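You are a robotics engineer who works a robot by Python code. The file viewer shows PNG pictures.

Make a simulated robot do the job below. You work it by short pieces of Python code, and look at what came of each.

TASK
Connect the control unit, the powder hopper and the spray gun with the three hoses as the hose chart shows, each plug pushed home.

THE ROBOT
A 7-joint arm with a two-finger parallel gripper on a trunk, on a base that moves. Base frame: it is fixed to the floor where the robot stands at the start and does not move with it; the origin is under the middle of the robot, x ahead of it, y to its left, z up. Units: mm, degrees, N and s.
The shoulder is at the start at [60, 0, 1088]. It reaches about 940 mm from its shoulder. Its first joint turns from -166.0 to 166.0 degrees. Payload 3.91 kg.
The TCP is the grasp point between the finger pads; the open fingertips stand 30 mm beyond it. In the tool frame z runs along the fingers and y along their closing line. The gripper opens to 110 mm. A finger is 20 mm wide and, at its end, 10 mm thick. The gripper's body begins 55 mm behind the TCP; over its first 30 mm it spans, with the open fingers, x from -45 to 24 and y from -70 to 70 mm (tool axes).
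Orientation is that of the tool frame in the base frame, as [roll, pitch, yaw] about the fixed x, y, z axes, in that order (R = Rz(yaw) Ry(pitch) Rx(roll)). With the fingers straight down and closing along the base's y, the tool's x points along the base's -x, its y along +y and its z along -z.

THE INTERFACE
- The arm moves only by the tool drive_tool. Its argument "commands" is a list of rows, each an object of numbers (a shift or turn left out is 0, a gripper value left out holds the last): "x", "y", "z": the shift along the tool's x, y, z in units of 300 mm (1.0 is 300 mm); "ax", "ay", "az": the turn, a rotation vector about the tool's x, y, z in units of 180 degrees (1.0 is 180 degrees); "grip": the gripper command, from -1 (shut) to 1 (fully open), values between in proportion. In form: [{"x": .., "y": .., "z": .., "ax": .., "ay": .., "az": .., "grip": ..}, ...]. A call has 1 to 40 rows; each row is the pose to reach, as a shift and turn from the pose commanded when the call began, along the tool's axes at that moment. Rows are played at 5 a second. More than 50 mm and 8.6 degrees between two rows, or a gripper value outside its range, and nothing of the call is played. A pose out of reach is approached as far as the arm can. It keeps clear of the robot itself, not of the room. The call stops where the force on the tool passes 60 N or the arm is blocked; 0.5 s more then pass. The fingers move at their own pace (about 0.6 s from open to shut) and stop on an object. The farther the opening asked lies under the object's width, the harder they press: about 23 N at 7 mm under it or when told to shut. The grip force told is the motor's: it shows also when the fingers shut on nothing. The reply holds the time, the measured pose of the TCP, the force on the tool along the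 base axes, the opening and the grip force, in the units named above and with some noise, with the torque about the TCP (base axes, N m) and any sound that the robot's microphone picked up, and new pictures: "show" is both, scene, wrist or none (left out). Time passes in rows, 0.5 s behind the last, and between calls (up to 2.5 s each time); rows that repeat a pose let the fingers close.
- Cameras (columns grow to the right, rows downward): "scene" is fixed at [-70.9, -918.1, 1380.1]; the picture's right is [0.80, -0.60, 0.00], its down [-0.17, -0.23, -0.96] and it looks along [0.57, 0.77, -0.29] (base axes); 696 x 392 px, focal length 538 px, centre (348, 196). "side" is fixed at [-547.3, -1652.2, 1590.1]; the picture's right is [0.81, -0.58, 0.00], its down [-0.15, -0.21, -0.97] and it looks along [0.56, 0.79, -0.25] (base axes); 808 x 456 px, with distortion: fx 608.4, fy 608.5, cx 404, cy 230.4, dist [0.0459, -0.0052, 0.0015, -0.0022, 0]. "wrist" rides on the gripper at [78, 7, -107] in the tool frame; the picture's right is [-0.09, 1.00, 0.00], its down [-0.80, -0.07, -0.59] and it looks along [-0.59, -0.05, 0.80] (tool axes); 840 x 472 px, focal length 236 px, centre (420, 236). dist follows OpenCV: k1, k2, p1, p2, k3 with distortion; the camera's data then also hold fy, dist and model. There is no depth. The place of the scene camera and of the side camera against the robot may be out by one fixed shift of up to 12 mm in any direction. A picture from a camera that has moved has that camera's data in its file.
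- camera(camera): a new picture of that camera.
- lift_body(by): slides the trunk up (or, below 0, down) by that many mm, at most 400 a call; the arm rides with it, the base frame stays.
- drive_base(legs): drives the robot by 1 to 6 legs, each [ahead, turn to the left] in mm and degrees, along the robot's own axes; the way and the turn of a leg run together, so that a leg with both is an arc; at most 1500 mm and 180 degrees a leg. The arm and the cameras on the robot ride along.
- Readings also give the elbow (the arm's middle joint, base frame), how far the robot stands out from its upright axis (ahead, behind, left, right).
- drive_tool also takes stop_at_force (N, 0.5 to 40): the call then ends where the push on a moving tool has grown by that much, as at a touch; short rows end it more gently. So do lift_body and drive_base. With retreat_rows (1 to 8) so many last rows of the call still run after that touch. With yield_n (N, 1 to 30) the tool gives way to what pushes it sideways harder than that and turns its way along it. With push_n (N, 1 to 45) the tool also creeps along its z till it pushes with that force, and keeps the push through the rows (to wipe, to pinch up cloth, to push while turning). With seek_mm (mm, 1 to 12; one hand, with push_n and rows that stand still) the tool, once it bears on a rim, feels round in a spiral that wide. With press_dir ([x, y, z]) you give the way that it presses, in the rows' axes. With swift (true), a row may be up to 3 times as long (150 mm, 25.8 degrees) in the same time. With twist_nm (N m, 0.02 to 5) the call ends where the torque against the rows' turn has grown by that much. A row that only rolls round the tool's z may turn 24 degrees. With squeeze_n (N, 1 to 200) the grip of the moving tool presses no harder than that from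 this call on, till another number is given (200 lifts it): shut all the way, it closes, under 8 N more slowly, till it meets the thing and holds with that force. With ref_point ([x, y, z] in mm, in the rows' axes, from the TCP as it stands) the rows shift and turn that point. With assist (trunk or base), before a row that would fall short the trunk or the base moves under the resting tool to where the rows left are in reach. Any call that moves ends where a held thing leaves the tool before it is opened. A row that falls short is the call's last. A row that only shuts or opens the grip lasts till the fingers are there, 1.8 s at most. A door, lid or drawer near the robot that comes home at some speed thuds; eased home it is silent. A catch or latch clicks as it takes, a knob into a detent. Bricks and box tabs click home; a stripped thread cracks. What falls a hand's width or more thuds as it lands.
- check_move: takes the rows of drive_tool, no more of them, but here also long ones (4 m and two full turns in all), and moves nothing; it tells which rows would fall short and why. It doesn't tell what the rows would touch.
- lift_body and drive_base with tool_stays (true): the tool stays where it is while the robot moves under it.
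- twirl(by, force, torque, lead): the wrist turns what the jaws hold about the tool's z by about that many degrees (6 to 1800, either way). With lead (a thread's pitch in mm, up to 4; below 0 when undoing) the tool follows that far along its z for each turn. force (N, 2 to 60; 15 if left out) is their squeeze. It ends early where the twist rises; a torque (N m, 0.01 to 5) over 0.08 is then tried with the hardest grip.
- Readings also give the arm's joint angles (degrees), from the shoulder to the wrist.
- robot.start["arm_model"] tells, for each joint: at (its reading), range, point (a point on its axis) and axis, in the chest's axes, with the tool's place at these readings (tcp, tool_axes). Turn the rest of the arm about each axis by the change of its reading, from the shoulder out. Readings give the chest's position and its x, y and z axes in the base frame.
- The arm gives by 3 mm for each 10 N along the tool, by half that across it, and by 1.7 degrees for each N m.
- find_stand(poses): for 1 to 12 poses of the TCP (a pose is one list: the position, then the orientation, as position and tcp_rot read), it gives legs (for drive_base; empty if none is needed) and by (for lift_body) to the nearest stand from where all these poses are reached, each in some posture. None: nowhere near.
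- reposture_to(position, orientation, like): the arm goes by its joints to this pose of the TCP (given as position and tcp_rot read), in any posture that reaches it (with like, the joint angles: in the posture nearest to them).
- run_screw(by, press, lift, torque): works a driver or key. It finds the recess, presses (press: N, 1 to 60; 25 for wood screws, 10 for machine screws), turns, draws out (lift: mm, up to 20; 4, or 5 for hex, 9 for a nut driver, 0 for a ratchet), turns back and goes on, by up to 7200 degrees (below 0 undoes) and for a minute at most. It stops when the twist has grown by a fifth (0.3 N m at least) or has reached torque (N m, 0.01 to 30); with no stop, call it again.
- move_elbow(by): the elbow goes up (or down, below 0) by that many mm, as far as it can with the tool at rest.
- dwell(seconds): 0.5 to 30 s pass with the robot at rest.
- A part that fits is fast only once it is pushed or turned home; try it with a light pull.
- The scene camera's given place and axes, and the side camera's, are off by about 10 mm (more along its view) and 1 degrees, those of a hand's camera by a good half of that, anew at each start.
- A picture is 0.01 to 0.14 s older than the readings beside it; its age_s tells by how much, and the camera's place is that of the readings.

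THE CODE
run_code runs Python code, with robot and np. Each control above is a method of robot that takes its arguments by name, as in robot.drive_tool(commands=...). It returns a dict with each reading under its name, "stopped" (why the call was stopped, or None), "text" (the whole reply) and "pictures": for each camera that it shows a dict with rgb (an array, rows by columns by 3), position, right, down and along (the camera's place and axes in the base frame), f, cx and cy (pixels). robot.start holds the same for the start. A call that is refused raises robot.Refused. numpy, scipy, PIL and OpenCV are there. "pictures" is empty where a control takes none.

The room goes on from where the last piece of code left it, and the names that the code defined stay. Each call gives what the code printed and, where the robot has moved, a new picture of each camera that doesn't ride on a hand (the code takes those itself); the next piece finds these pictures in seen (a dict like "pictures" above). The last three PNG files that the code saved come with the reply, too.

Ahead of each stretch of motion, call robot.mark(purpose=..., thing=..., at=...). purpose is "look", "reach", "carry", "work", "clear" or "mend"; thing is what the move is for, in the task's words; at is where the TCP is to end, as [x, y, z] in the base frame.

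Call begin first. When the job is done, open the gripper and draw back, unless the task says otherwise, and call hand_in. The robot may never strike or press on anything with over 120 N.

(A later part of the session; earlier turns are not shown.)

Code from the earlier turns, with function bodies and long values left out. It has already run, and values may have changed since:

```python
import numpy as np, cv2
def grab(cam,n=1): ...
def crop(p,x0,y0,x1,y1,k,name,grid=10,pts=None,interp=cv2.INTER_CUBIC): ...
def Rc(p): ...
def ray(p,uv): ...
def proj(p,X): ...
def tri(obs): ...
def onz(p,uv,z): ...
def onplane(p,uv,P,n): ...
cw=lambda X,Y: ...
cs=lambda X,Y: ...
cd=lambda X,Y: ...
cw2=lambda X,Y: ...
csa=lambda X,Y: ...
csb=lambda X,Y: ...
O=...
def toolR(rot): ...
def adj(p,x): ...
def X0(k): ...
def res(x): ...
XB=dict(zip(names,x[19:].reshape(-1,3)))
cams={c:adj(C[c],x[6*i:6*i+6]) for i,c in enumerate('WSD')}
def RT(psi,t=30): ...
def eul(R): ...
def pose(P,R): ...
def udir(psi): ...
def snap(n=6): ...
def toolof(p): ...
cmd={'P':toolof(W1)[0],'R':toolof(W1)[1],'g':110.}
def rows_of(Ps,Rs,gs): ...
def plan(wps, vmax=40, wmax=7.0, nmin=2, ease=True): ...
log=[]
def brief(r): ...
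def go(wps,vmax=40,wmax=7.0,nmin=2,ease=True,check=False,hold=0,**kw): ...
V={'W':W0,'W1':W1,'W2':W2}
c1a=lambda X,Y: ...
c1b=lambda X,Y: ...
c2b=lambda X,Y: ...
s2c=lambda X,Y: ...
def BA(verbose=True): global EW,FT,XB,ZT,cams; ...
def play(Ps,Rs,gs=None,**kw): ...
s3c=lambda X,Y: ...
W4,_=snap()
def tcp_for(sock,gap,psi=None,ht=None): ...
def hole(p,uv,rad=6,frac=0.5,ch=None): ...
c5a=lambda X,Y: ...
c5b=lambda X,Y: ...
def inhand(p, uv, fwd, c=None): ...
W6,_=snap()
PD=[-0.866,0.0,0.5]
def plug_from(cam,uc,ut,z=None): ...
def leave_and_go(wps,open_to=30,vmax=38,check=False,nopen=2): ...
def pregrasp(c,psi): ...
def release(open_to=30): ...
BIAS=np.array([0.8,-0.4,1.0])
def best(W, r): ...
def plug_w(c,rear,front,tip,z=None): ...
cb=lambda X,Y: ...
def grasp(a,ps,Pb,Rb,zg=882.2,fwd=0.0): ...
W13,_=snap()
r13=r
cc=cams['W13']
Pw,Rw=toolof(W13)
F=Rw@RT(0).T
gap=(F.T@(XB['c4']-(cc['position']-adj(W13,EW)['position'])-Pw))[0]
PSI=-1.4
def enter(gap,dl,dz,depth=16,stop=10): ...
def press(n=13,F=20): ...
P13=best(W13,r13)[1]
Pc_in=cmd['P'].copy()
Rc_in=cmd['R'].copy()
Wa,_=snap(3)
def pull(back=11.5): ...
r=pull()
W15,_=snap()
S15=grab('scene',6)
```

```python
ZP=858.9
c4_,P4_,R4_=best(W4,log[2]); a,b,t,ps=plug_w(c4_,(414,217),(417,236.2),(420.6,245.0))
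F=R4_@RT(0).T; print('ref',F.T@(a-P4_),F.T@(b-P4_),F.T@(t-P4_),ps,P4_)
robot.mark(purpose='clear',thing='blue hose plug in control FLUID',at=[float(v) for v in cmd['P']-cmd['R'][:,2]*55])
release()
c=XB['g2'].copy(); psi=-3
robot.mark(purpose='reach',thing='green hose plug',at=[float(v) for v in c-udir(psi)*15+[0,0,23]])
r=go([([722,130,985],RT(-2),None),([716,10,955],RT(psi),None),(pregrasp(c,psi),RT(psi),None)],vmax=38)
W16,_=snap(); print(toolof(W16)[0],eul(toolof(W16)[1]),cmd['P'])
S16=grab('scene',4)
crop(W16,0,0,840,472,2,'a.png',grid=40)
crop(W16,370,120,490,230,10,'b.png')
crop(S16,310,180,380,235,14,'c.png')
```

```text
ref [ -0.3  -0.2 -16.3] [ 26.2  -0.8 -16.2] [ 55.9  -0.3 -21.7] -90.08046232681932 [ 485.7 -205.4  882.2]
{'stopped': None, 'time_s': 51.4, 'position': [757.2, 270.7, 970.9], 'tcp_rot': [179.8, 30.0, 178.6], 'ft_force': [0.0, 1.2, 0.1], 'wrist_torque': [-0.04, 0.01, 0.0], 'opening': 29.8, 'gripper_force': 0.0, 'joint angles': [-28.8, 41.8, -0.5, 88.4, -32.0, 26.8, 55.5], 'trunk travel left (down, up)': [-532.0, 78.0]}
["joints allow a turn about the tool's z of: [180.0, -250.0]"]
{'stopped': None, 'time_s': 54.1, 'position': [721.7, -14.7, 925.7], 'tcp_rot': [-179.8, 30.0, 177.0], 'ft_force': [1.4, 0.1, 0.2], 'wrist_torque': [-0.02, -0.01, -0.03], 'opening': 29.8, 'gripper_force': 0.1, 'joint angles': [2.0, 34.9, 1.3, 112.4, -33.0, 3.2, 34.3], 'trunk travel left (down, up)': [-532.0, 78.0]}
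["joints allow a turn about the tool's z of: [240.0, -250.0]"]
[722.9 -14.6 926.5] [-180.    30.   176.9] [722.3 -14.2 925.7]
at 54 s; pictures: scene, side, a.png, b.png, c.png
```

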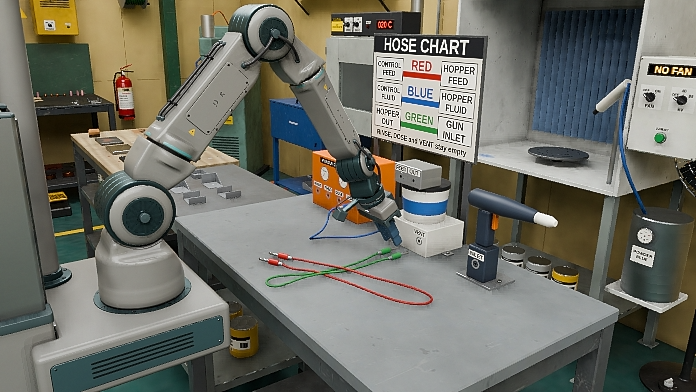

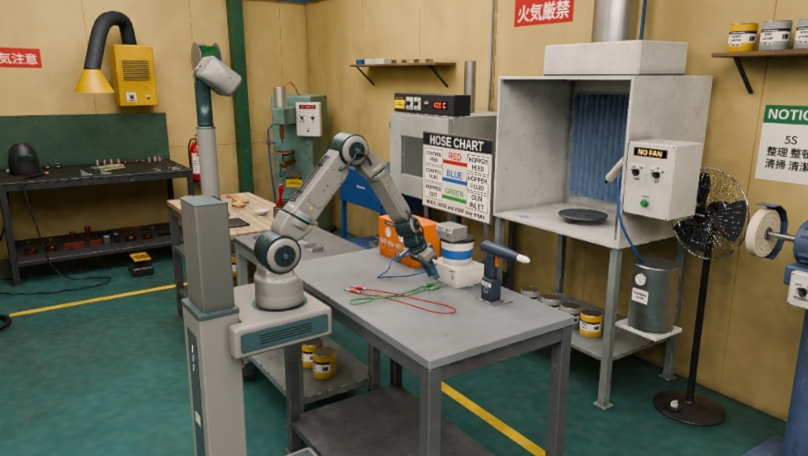

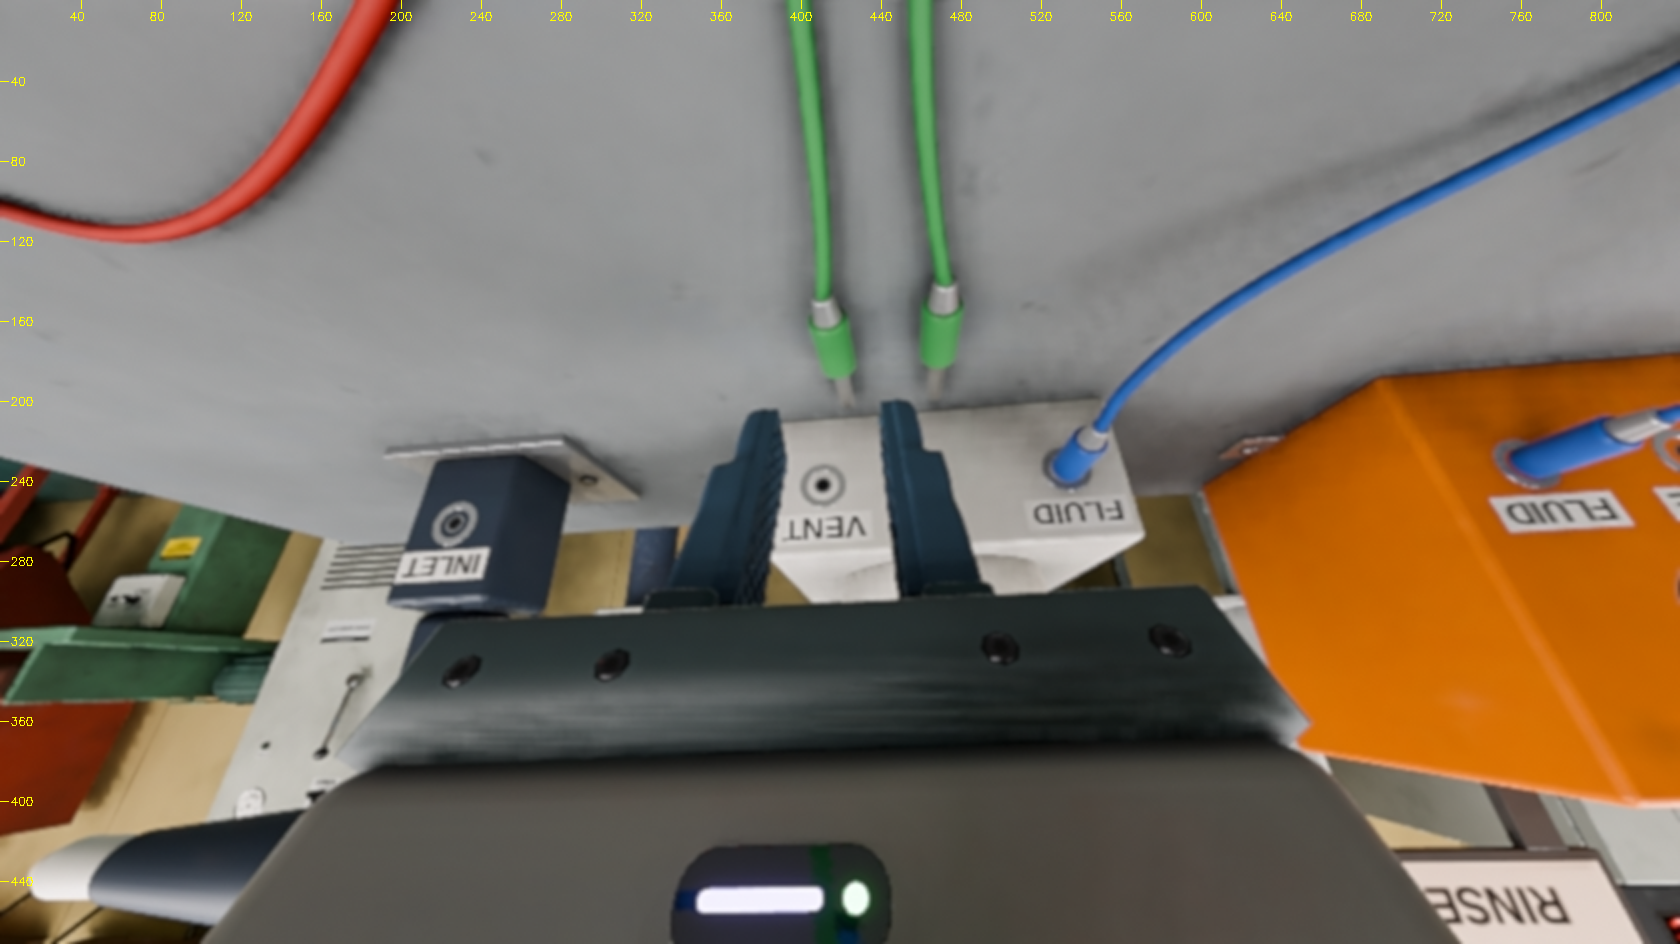

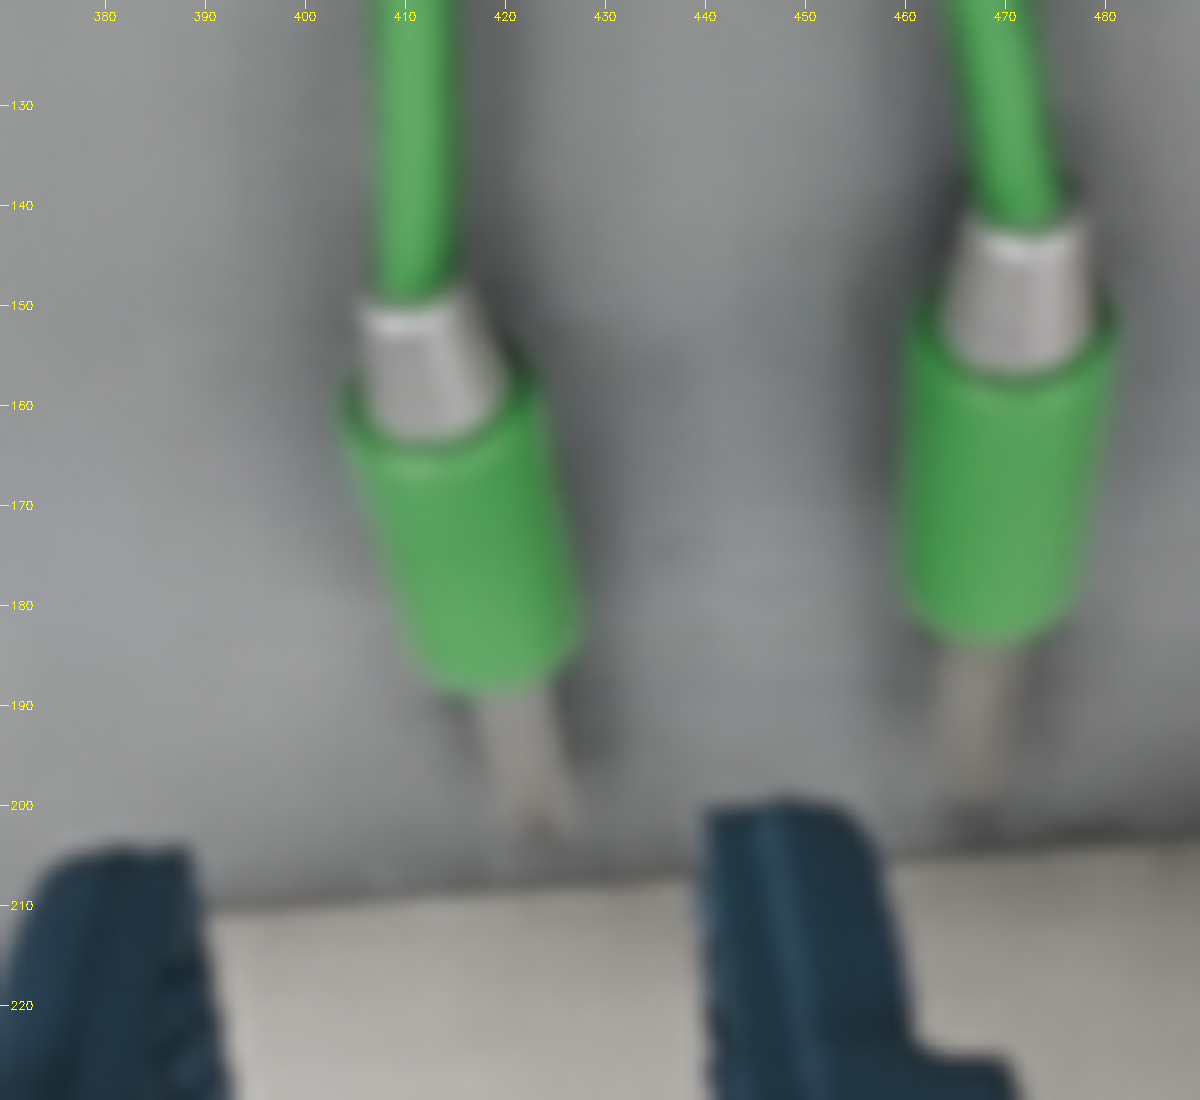

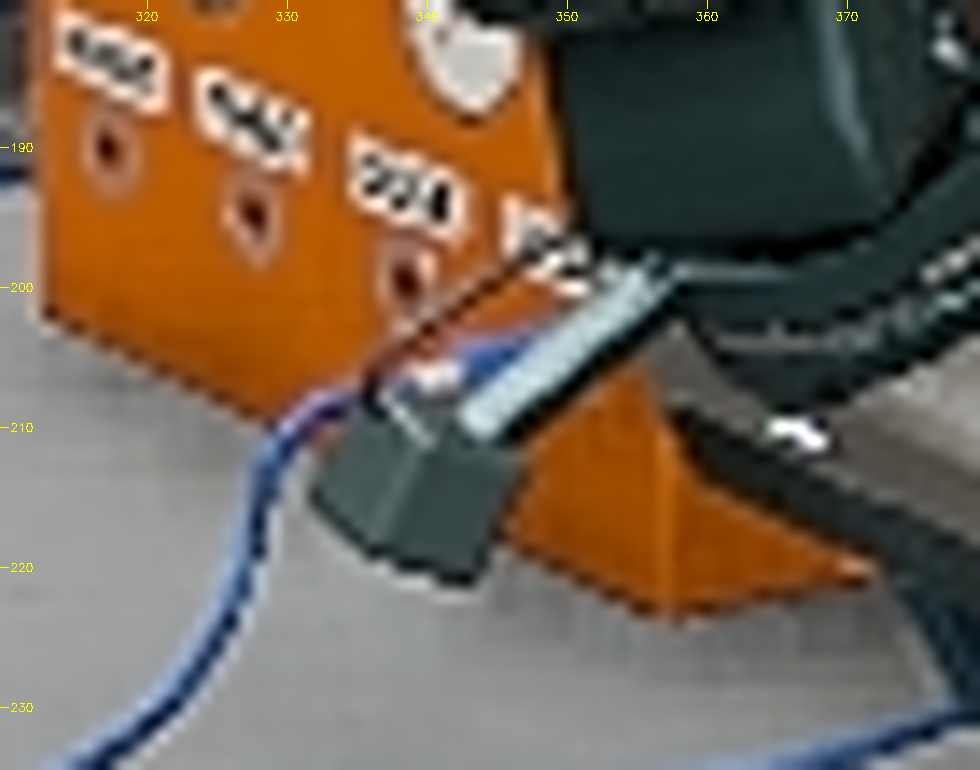

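```python
r16=r
cw_,Pb,Rb=best(W16,r16); a,b,t,ps=plug_w(cw_,cb(420,463),cb(487,698),cb(541,835))
print(a,b,t,ps,np.linalg.norm(b-a),np.linalg.norm(t-a),Pb)
g1=plug_w(cw_,cb(1017,398),cb(987,645),cb(972,805)); print(g1)
assert abs(ps)<8 and 24<np.linalg.norm(b-a)<30
r=grasp(a,ps,Pb,Rb,fwd=0.2)
W17,_=snap(); print(toolof(W17)[0],eul(toolof(W17)[1]))
crop(W17,370,170,470,270,10,'b.png',pts=np.array([(414,217),(417,236.2),(420.6,245.0)])-0.5)
```

```text
[732.2 -16.8 865.9] [759.8 -15.9 865.9] [789.4 -14.8 860.4] 2.030422279134658 27.663450488291687 57.53457268641495 [722.7 -14.9 926.6]
(array([732.6,  23.1, 865.9]), array([759.8,  22.7, 865.9]), array([791.6,  23.9, 860.4]), np.float64(0.8275834803980193))
{'stopped': None, 'time_s': 56.7, 'position': [729.5, -16.4, 881.3], 'tcp_rot': [-179.9, 29.8, -177.6], 'ft_force': [-1.3, 0.4, 0.1], 'wrist_torque': [0.0, -0.03, -0.02], 'opening': 12.8, 'gripper_force': 23.4, 'joint angles': [4.0, 41.1, 2.2, 110.4, -35.2, -1.5, 30.4], 'trunk travel left (down, up)': [-532.0, 78.0]}
['mean force: [-0.28, -0.25, -0.16]', "joints allow a turn about the tool's z of: [270.0, -300.0]"]
[731.5 -17.  882.9] [-179.9   29.9 -177.8]
at 57 s; pictures: scene, side, b.png
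```

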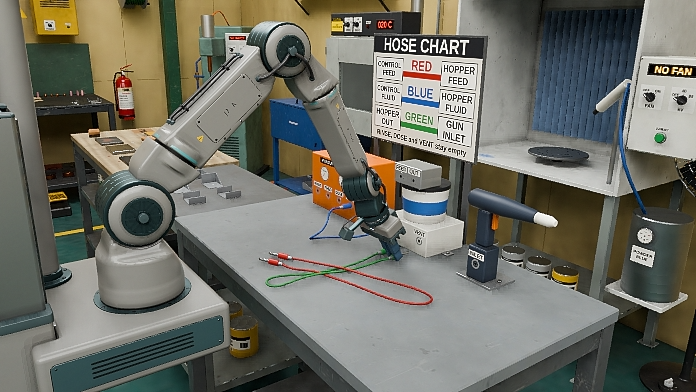

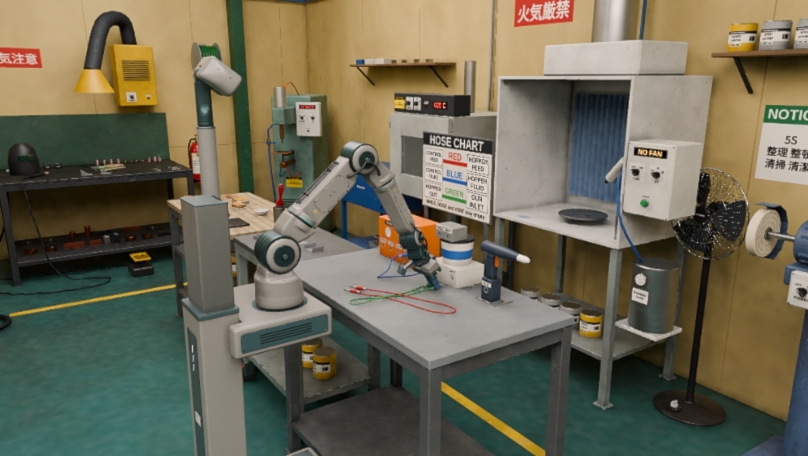

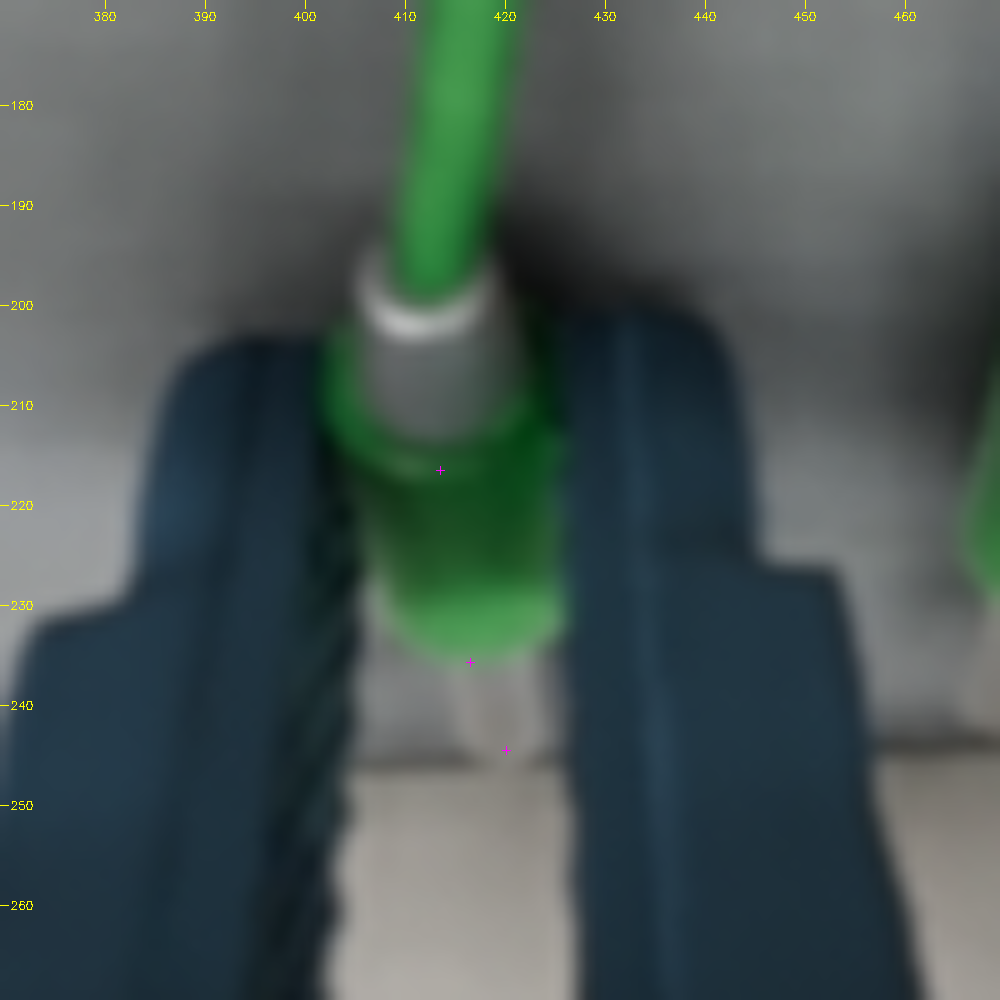

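```python
V['W16']=W16
O['hvent']['W16']=hole(W16,(411.5,242.3),6); O['inlet']['W16']=hole(W16,(227.3,261.6),4); print(O['hvent']['W16'],O['inlet']['W16'])
O['hBL']['W16']=(551.5,198.5); O['cBR']['W16']=(690,189)
BA(False); print(XB['inlet'],XB['hout'],XB['hfeed'],XB['c2'],EW,ZT)
e=onz(cams['W16'],(281,220.3),856)-onz(cams['W16'],(194,227.8),856); print('plate edge',np.degrees(np.arctan2(-e[0],e[1])))
sock=XB['inlet'].copy(); HT=np.array([58.9,-1.2,-23.7])
pre=tcp_for(sock,20)+[0.8,0.8,-0.6]
robot.mark(purpose='carry',thing='green hose plug to gun INLET',at=[float(v) for v in tcp_for(sock,0)])
wps=[(cmd['P']+[-6,-2,35],RT(1),None),([708,-110,945],RT(0),None),(pre+[-10,8,6],RT(PSI),None),(pre,RT(PSI),None)]
r=go(wps,vmax=28); r18=r
W18,_=snap(); print(toolof(W18)[0],eul(toolof(W18)[1]),cmd['P'])
S18=grab('scene',4)
crop(W18,0,0,840,472,2,'a.png',grid=40)
crop(W18,390,195,450,285,12,'b.png',pts=[proj(adj(W18,EW),sock)-0.5])
crop(S18,240,150,520,360,5,'c.png')
```

```text
[411.5 242.6] [227.4 261.6]
[ 805.3 -213.   895.8] [ 810.7    2.2 1036.8] [ 811.8   50.5 1036.8] [821.2 387.5 900.6] [ 2.4 -3.6  5.7  0.5  0.1 -0.5] 852.4213151716577
plate edge -0.8838756668661313
{'stopped': None, 'time_s': 59.4, 'position': [725.5, -210.0, 918.5], 'tcp_rot': [179.9, 29.9, 178.6], 'ft_force': [-0.8, 0.7, -0.4], 'wrist_torque': [0.01, 0.02, 0.02], 'opening': 12.8, 'gripper_force': 22.6, 'joint angles': [46.5, 44.8, 31.4, 102.4, -42.3, 12.6, 12.4], 'trunk travel left (down, up)': [-532.0, 78.0]}
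["joints allow a turn about the tool's z of: [260.0, -210.0]"]
[ 727.8 -210.2  920.1] [179.9  29.9 178.6] [ 727.2 -209.1  918.9]
at 59 s; pictures: scene, side, a.png, b.png, c.png
```

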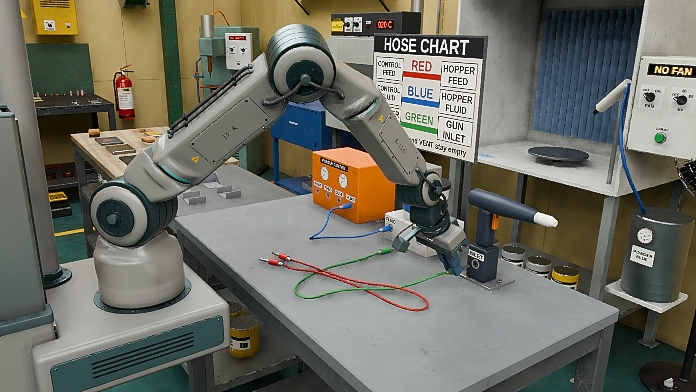

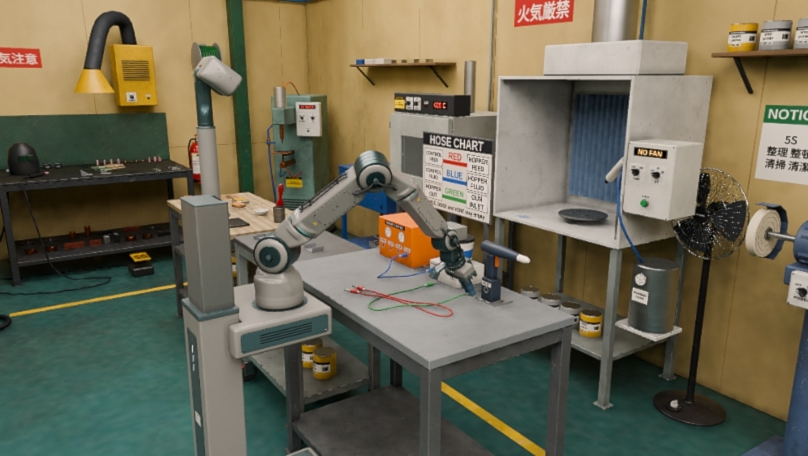

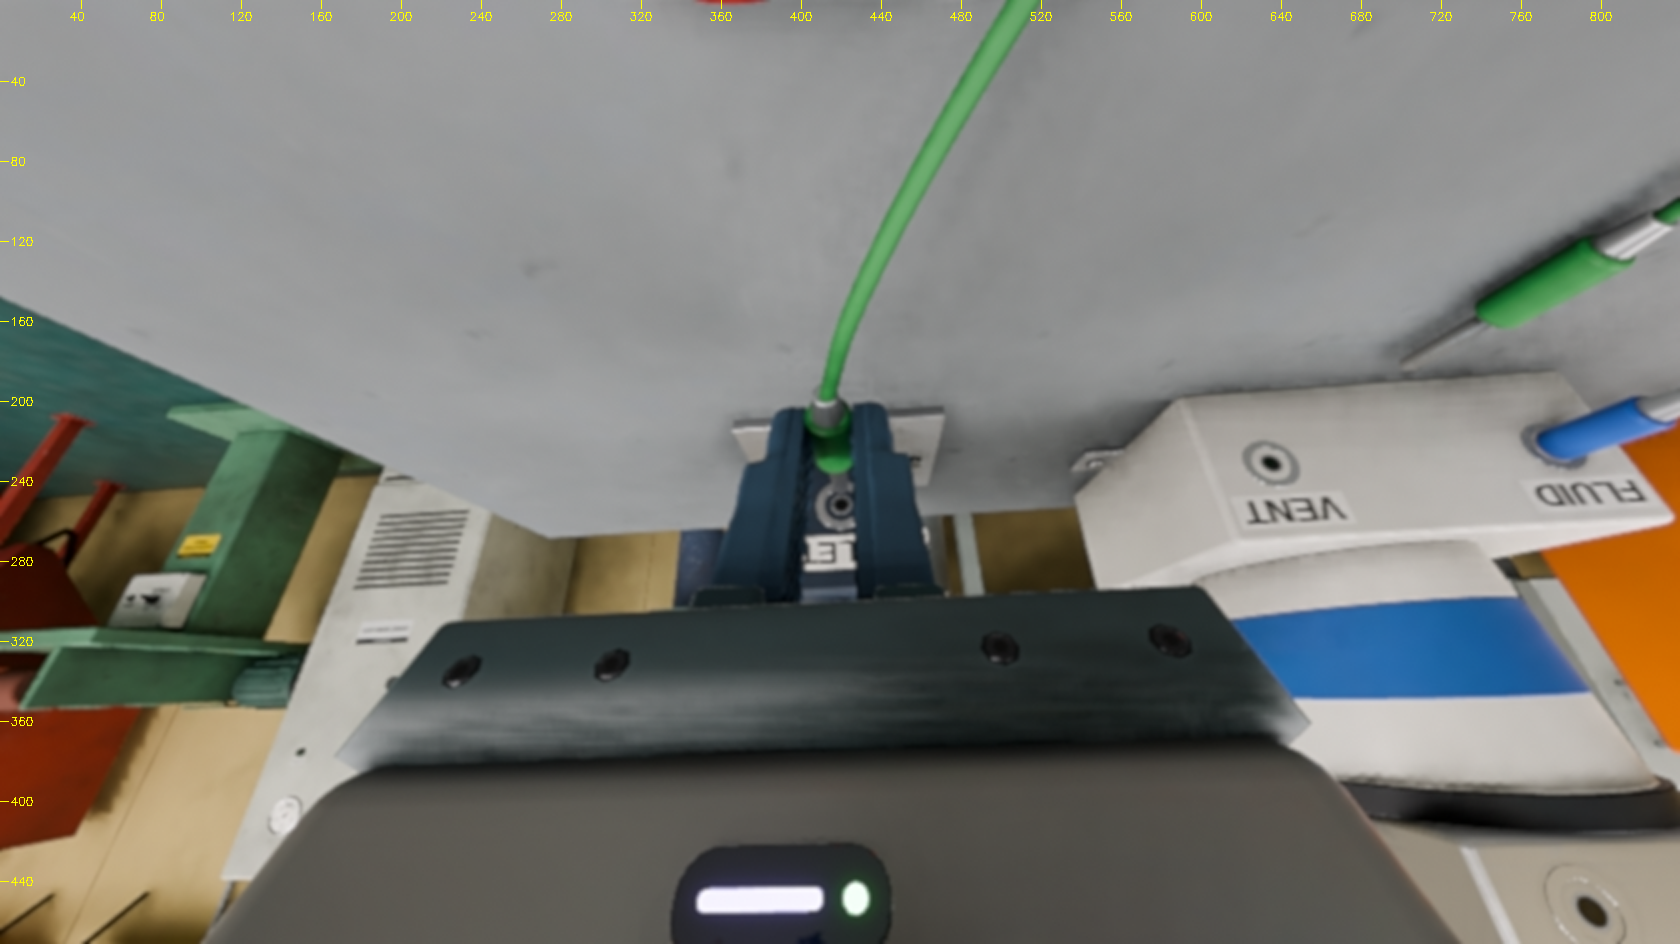

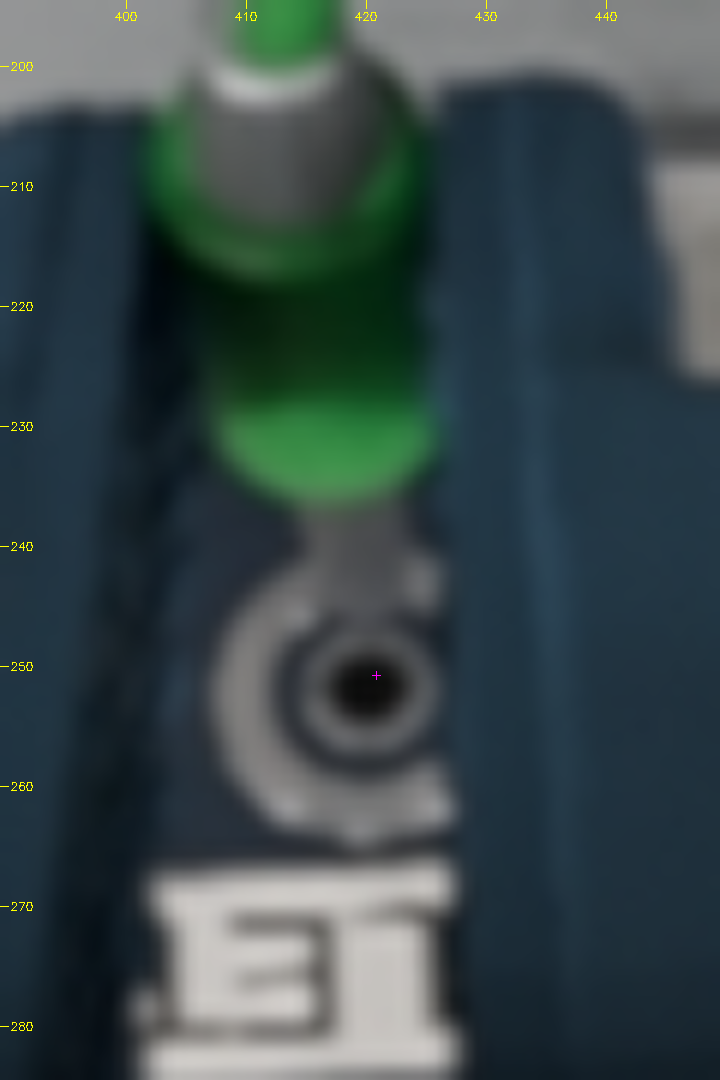

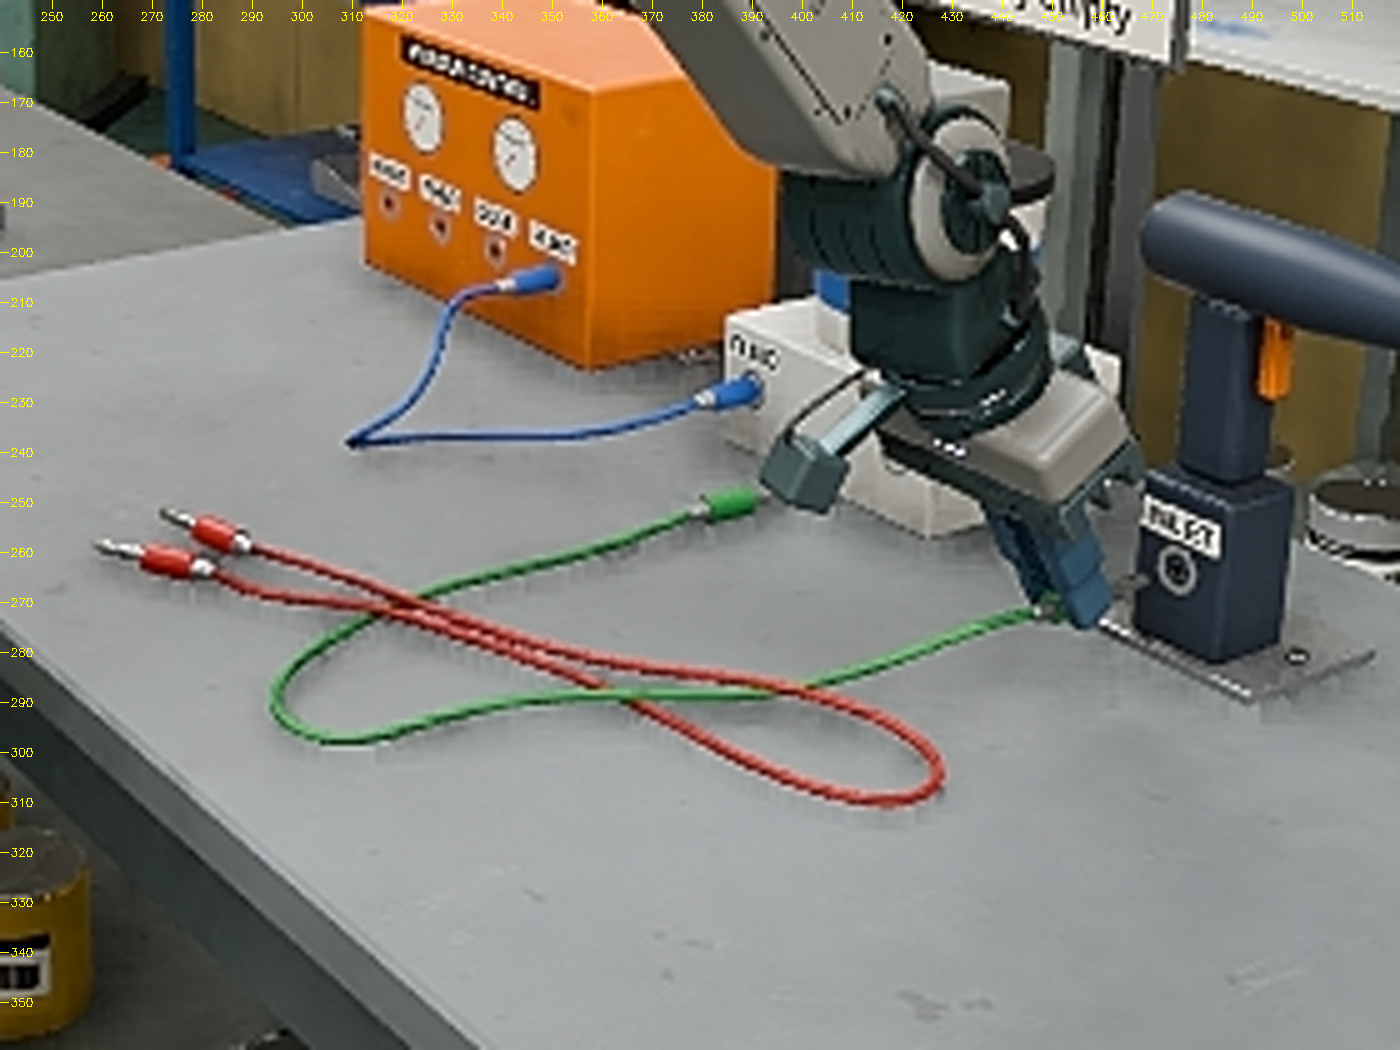

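```python
V['W18']=W18
O['inlet']['W18']=hole(W18,(420.6,252.3),4); O['hvent']['W18']=hole(W18,(635.5,231.5),7); O['hout']['W18']=hole(W18,(796,456),12)
O['hBL']['W18']=(778.5,185.5); O['hBR']['W18']=(589.5,199.5)
print([O[k]['W18'] for k in ('inlet','hvent','hout')])
BA(False); print(XB['inlet'],XB['hout'],XB['hfeed'],XB['c2'],XB['c4'],XB['hfluid'],EW,ZT)
def aim(name,k):
    W=V[name]; cc=cams[name]; Pw,Rw=toolof(W); F=Rw@RT(0).T
    fw=(F.T@(XB[k]-(cc['position']-adj(W,EW)['position'])-Pw))[0]; return inhand(W,O[k][name],fw)
print('ref1',inhand(W6,(419.9,246.2),63.9),'ref2',aim('W13','c4'),'now',aim('W18','inlet'))
```

```text
[array([420.7, 252.3]), array([635.7, 231.7]), array([796.1, 455.9])]
[ 805.5 -213.2  896.2] [ 810.6    2.5 1037.1] [ 811.7   50.5 1037.1] [821.1 387.7 900.6] [818.1 266.8 900.7] [813.   82.3 889.1] [ 2.4 -3.7  5.5  0.5  0.1 -0.5] 852.4690272421452
ref1 [ 63.9  -1.2 -23.6] ref2 [ 82.2  -1.2 -25.2] now [ 78.   -1.5 -23.3]
at 59 s; pictures: none, as the robot has not moved
```

```python
robot.mark(purpose='work',thing='green hose plug into gun INLET',at=[float(v) for v in tcp_for(XB['inlet'],-29)])
def seat(W,r0,gap,dl,dz):
    global Pc_in,Rc_in
    Pst=best(W,r0)[1]; tr=lambda r:print('  depth',round((np.array(r['position'])+BIAS-Pst)@udir(PSI)-gap,1))
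    r=enter(gap,dl,dz); Pc_in=cmd['P'].copy(); Rc_in=cmd['R'].copy(); tr(r)
    Wa,_=snap(3); crop(Wa,390,195,450,285,8,'a.png')
    if r['stopped'] is not None or abs(r['ft_force'][0])>6: return None
    r=press(); tr(r)
    Wa,_=snap(3); crop(Wa,390,195,450,285,8,'a.png')
    if 'snap' not in r['text'] or r['ft_force'][0]>-16: return None
    r=pull(11); tr(r)
    Wa,_=snap(3); crop(Wa,390,195,450,285,8,'b.png')
    return r
r=seat(W18,r18,78.0-58.9,-0.6,0.4)
S19=grab('scene',4); crop(S19,240,150,520,360,5,'c.png')
```

```text
{'stopped': None, 'time_s': 62.3, 'position': [759.5, -211.7, 919.7], 'tcp_rot': [-179.8, 29.8, 178.5], 'ft_force': [-4.0, -0.6, 1.2], 'wrist_torque': [-0.03, -0.01, -0.05], 'opening': 12.8, 'gripper_force': 23.0, 'joint angles': [44.5, 48.5, 32.4, 95.1, -41.4, 16.9, 11.1], 'trunk travel left (down, up)': [-532.0, 78.0]}
["joints allow a turn about the tool's z of: [250.0, -200.0]"]
  depth 14.2
{'stopped': None, 'time_s': 65.0, 'position': [775.3, -212.4, 919.7], 'tcp_rot': [-180.0, 29.1, 178.5], 'ft_force': [-19.0, 1.1, 2.3], 'wrist_torque': [-0.01, 0.29, 0.03], 'opening': 12.8, 'gripper_force': 23.3, 'joint angles': [43.7, 50.8, 33.4, 90.7, -40.6, 20.2, 9.7], 'trunk travel left (down, up)': [-532.0, 78.0]}
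['mean force: [-10.75, 0.31, 1.15]', "joints allow a turn about the tool's z of: [240.0, -200.0]", 'heard: snap']
  depth 30.0
{'stopped': None, 'time_s': 66.1, 'position': [774.6, -212.7, 918.9], 'tcp_rot': [-180.0, 30.1, 178.5], 'ft_force': [3.7, -2.0, -0.8], 'wrist_torque': [-0.04, -0.02, -0.07], 'opening': 12.8, 'gripper_force': 22.6, 'joint angles': [43.7, 50.1, 32.7, 92.1, -40.8, 18.2, 10.3], 'trunk travel left (down, up)': [-532.0, 78.0]}
['mean force: [3.76, -1.95, -0.69]', "joints allow a turn about the tool's z of: [250.0, -200.0]"]
  depth 29.3
at 66 s; pictures: scene, side, a.png, b.png, c.png
```

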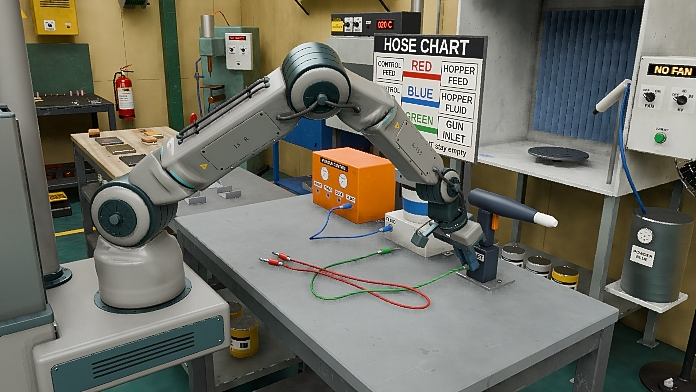

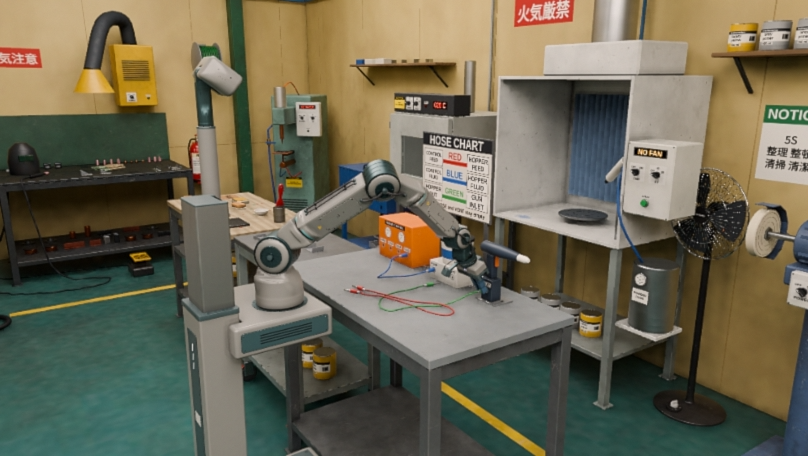

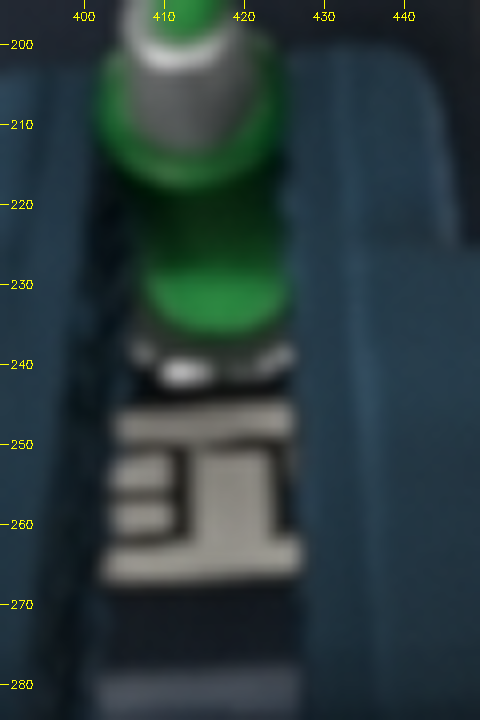

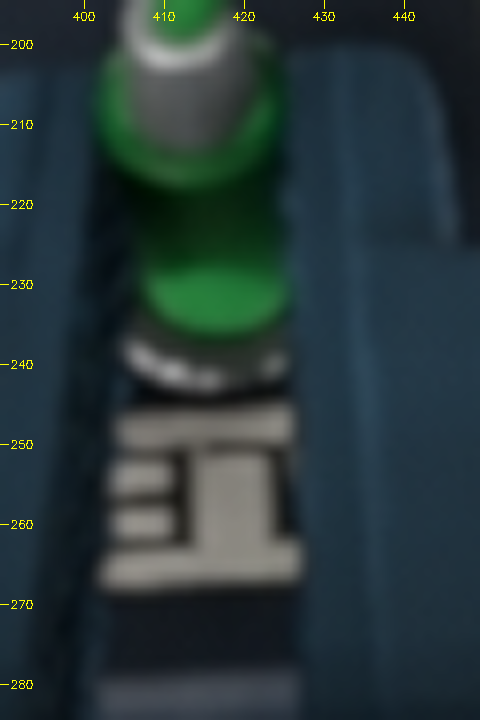

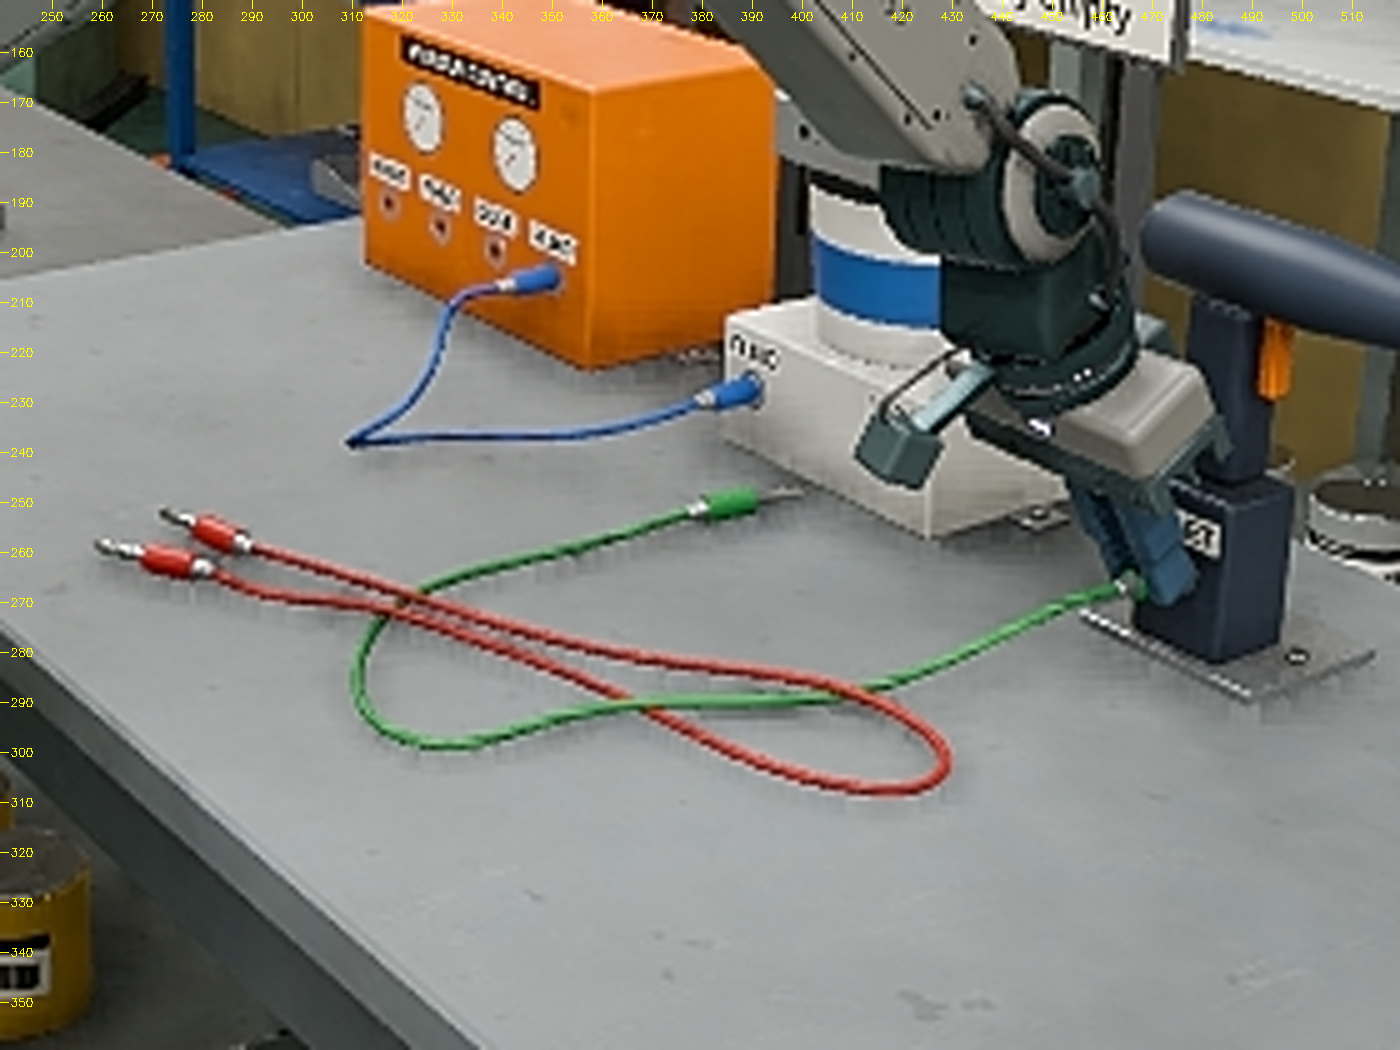

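```python
c,psi,L=plug_from(cams['S'],(240+730/5,150+502/5),(240+802/5,150+492/5)); print(c,psi,L)
psi=-4; c=np.array([748,22.,ZP])
robot.mark(purpose='clear',thing='green hose plug in gun INLET',at=[float(v) for v in cmd['P']-cmd['R'][:,2]*55])
release()
robot.mark(purpose='reach',thing='green hose second plug',at=[float(v) for v in c-udir(psi)*15+[0,0,23]])
r=go([([722,-100,972],RT(-2),None),([717,8,948],RT(psi),None),(pregrasp(c,psi),RT(psi),None)],vmax=38); r20=r
W20,_=snap(); print(toolof(W20)[0],eul(toolof(W20)[1]),cmd['P'])
crop(W20,0,0,840,472,2,'a.png',grid=40)
crop(W20,370,120,470,230,10,'b.png')
```

```text
[750.6  26.3 858.9] -15.582030120309776 40.23472830375021
{'stopped': None, 'time_s': 68.2, 'position': [744.8, -211.7, 966.7], 'tcp_rot': [-179.9, 29.9, 178.6], 'ft_force': [0.1, -0.4, -0.1], 'wrist_torque': [-0.01, -0.02, -0.02], 'opening': 29.8, 'gripper_force': 0.1, 'joint angles': [49.0, 43.2, 37.2, 97.8, -37.9, 20.4, 8.0], 'trunk travel left (down, up)': [-533.0, 77.0]}
["joints allow a turn about the tool's z of: [240.0, -200.0]"]
{'stopped': None, 'time_s': 70.5, 'position': [718.2, 23.5, 925.9], 'tcp_rot': [-180.0, 30.2, 176.3], 'ft_force': [0.7, -0.1, 0.2], 'wrist_torque': [-0.01, 0.03, -0.02], 'opening': 29.8, 'gripper_force': 0.1, 'joint angles': [-6.7, 34.6, -3.7, 113.2, -38.2, 2.9, 45.5], 'trunk travel left (down, up)': [-533.0, 77.0]}
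["joints allow a turn about the tool's z of: [240.0, -250.0]"]
[718.   22.4 927.6] [180.   30.2 176.4] [721.1  23.9 925.9]
at 71 s; pictures: scene, side, a.png, b.png
```

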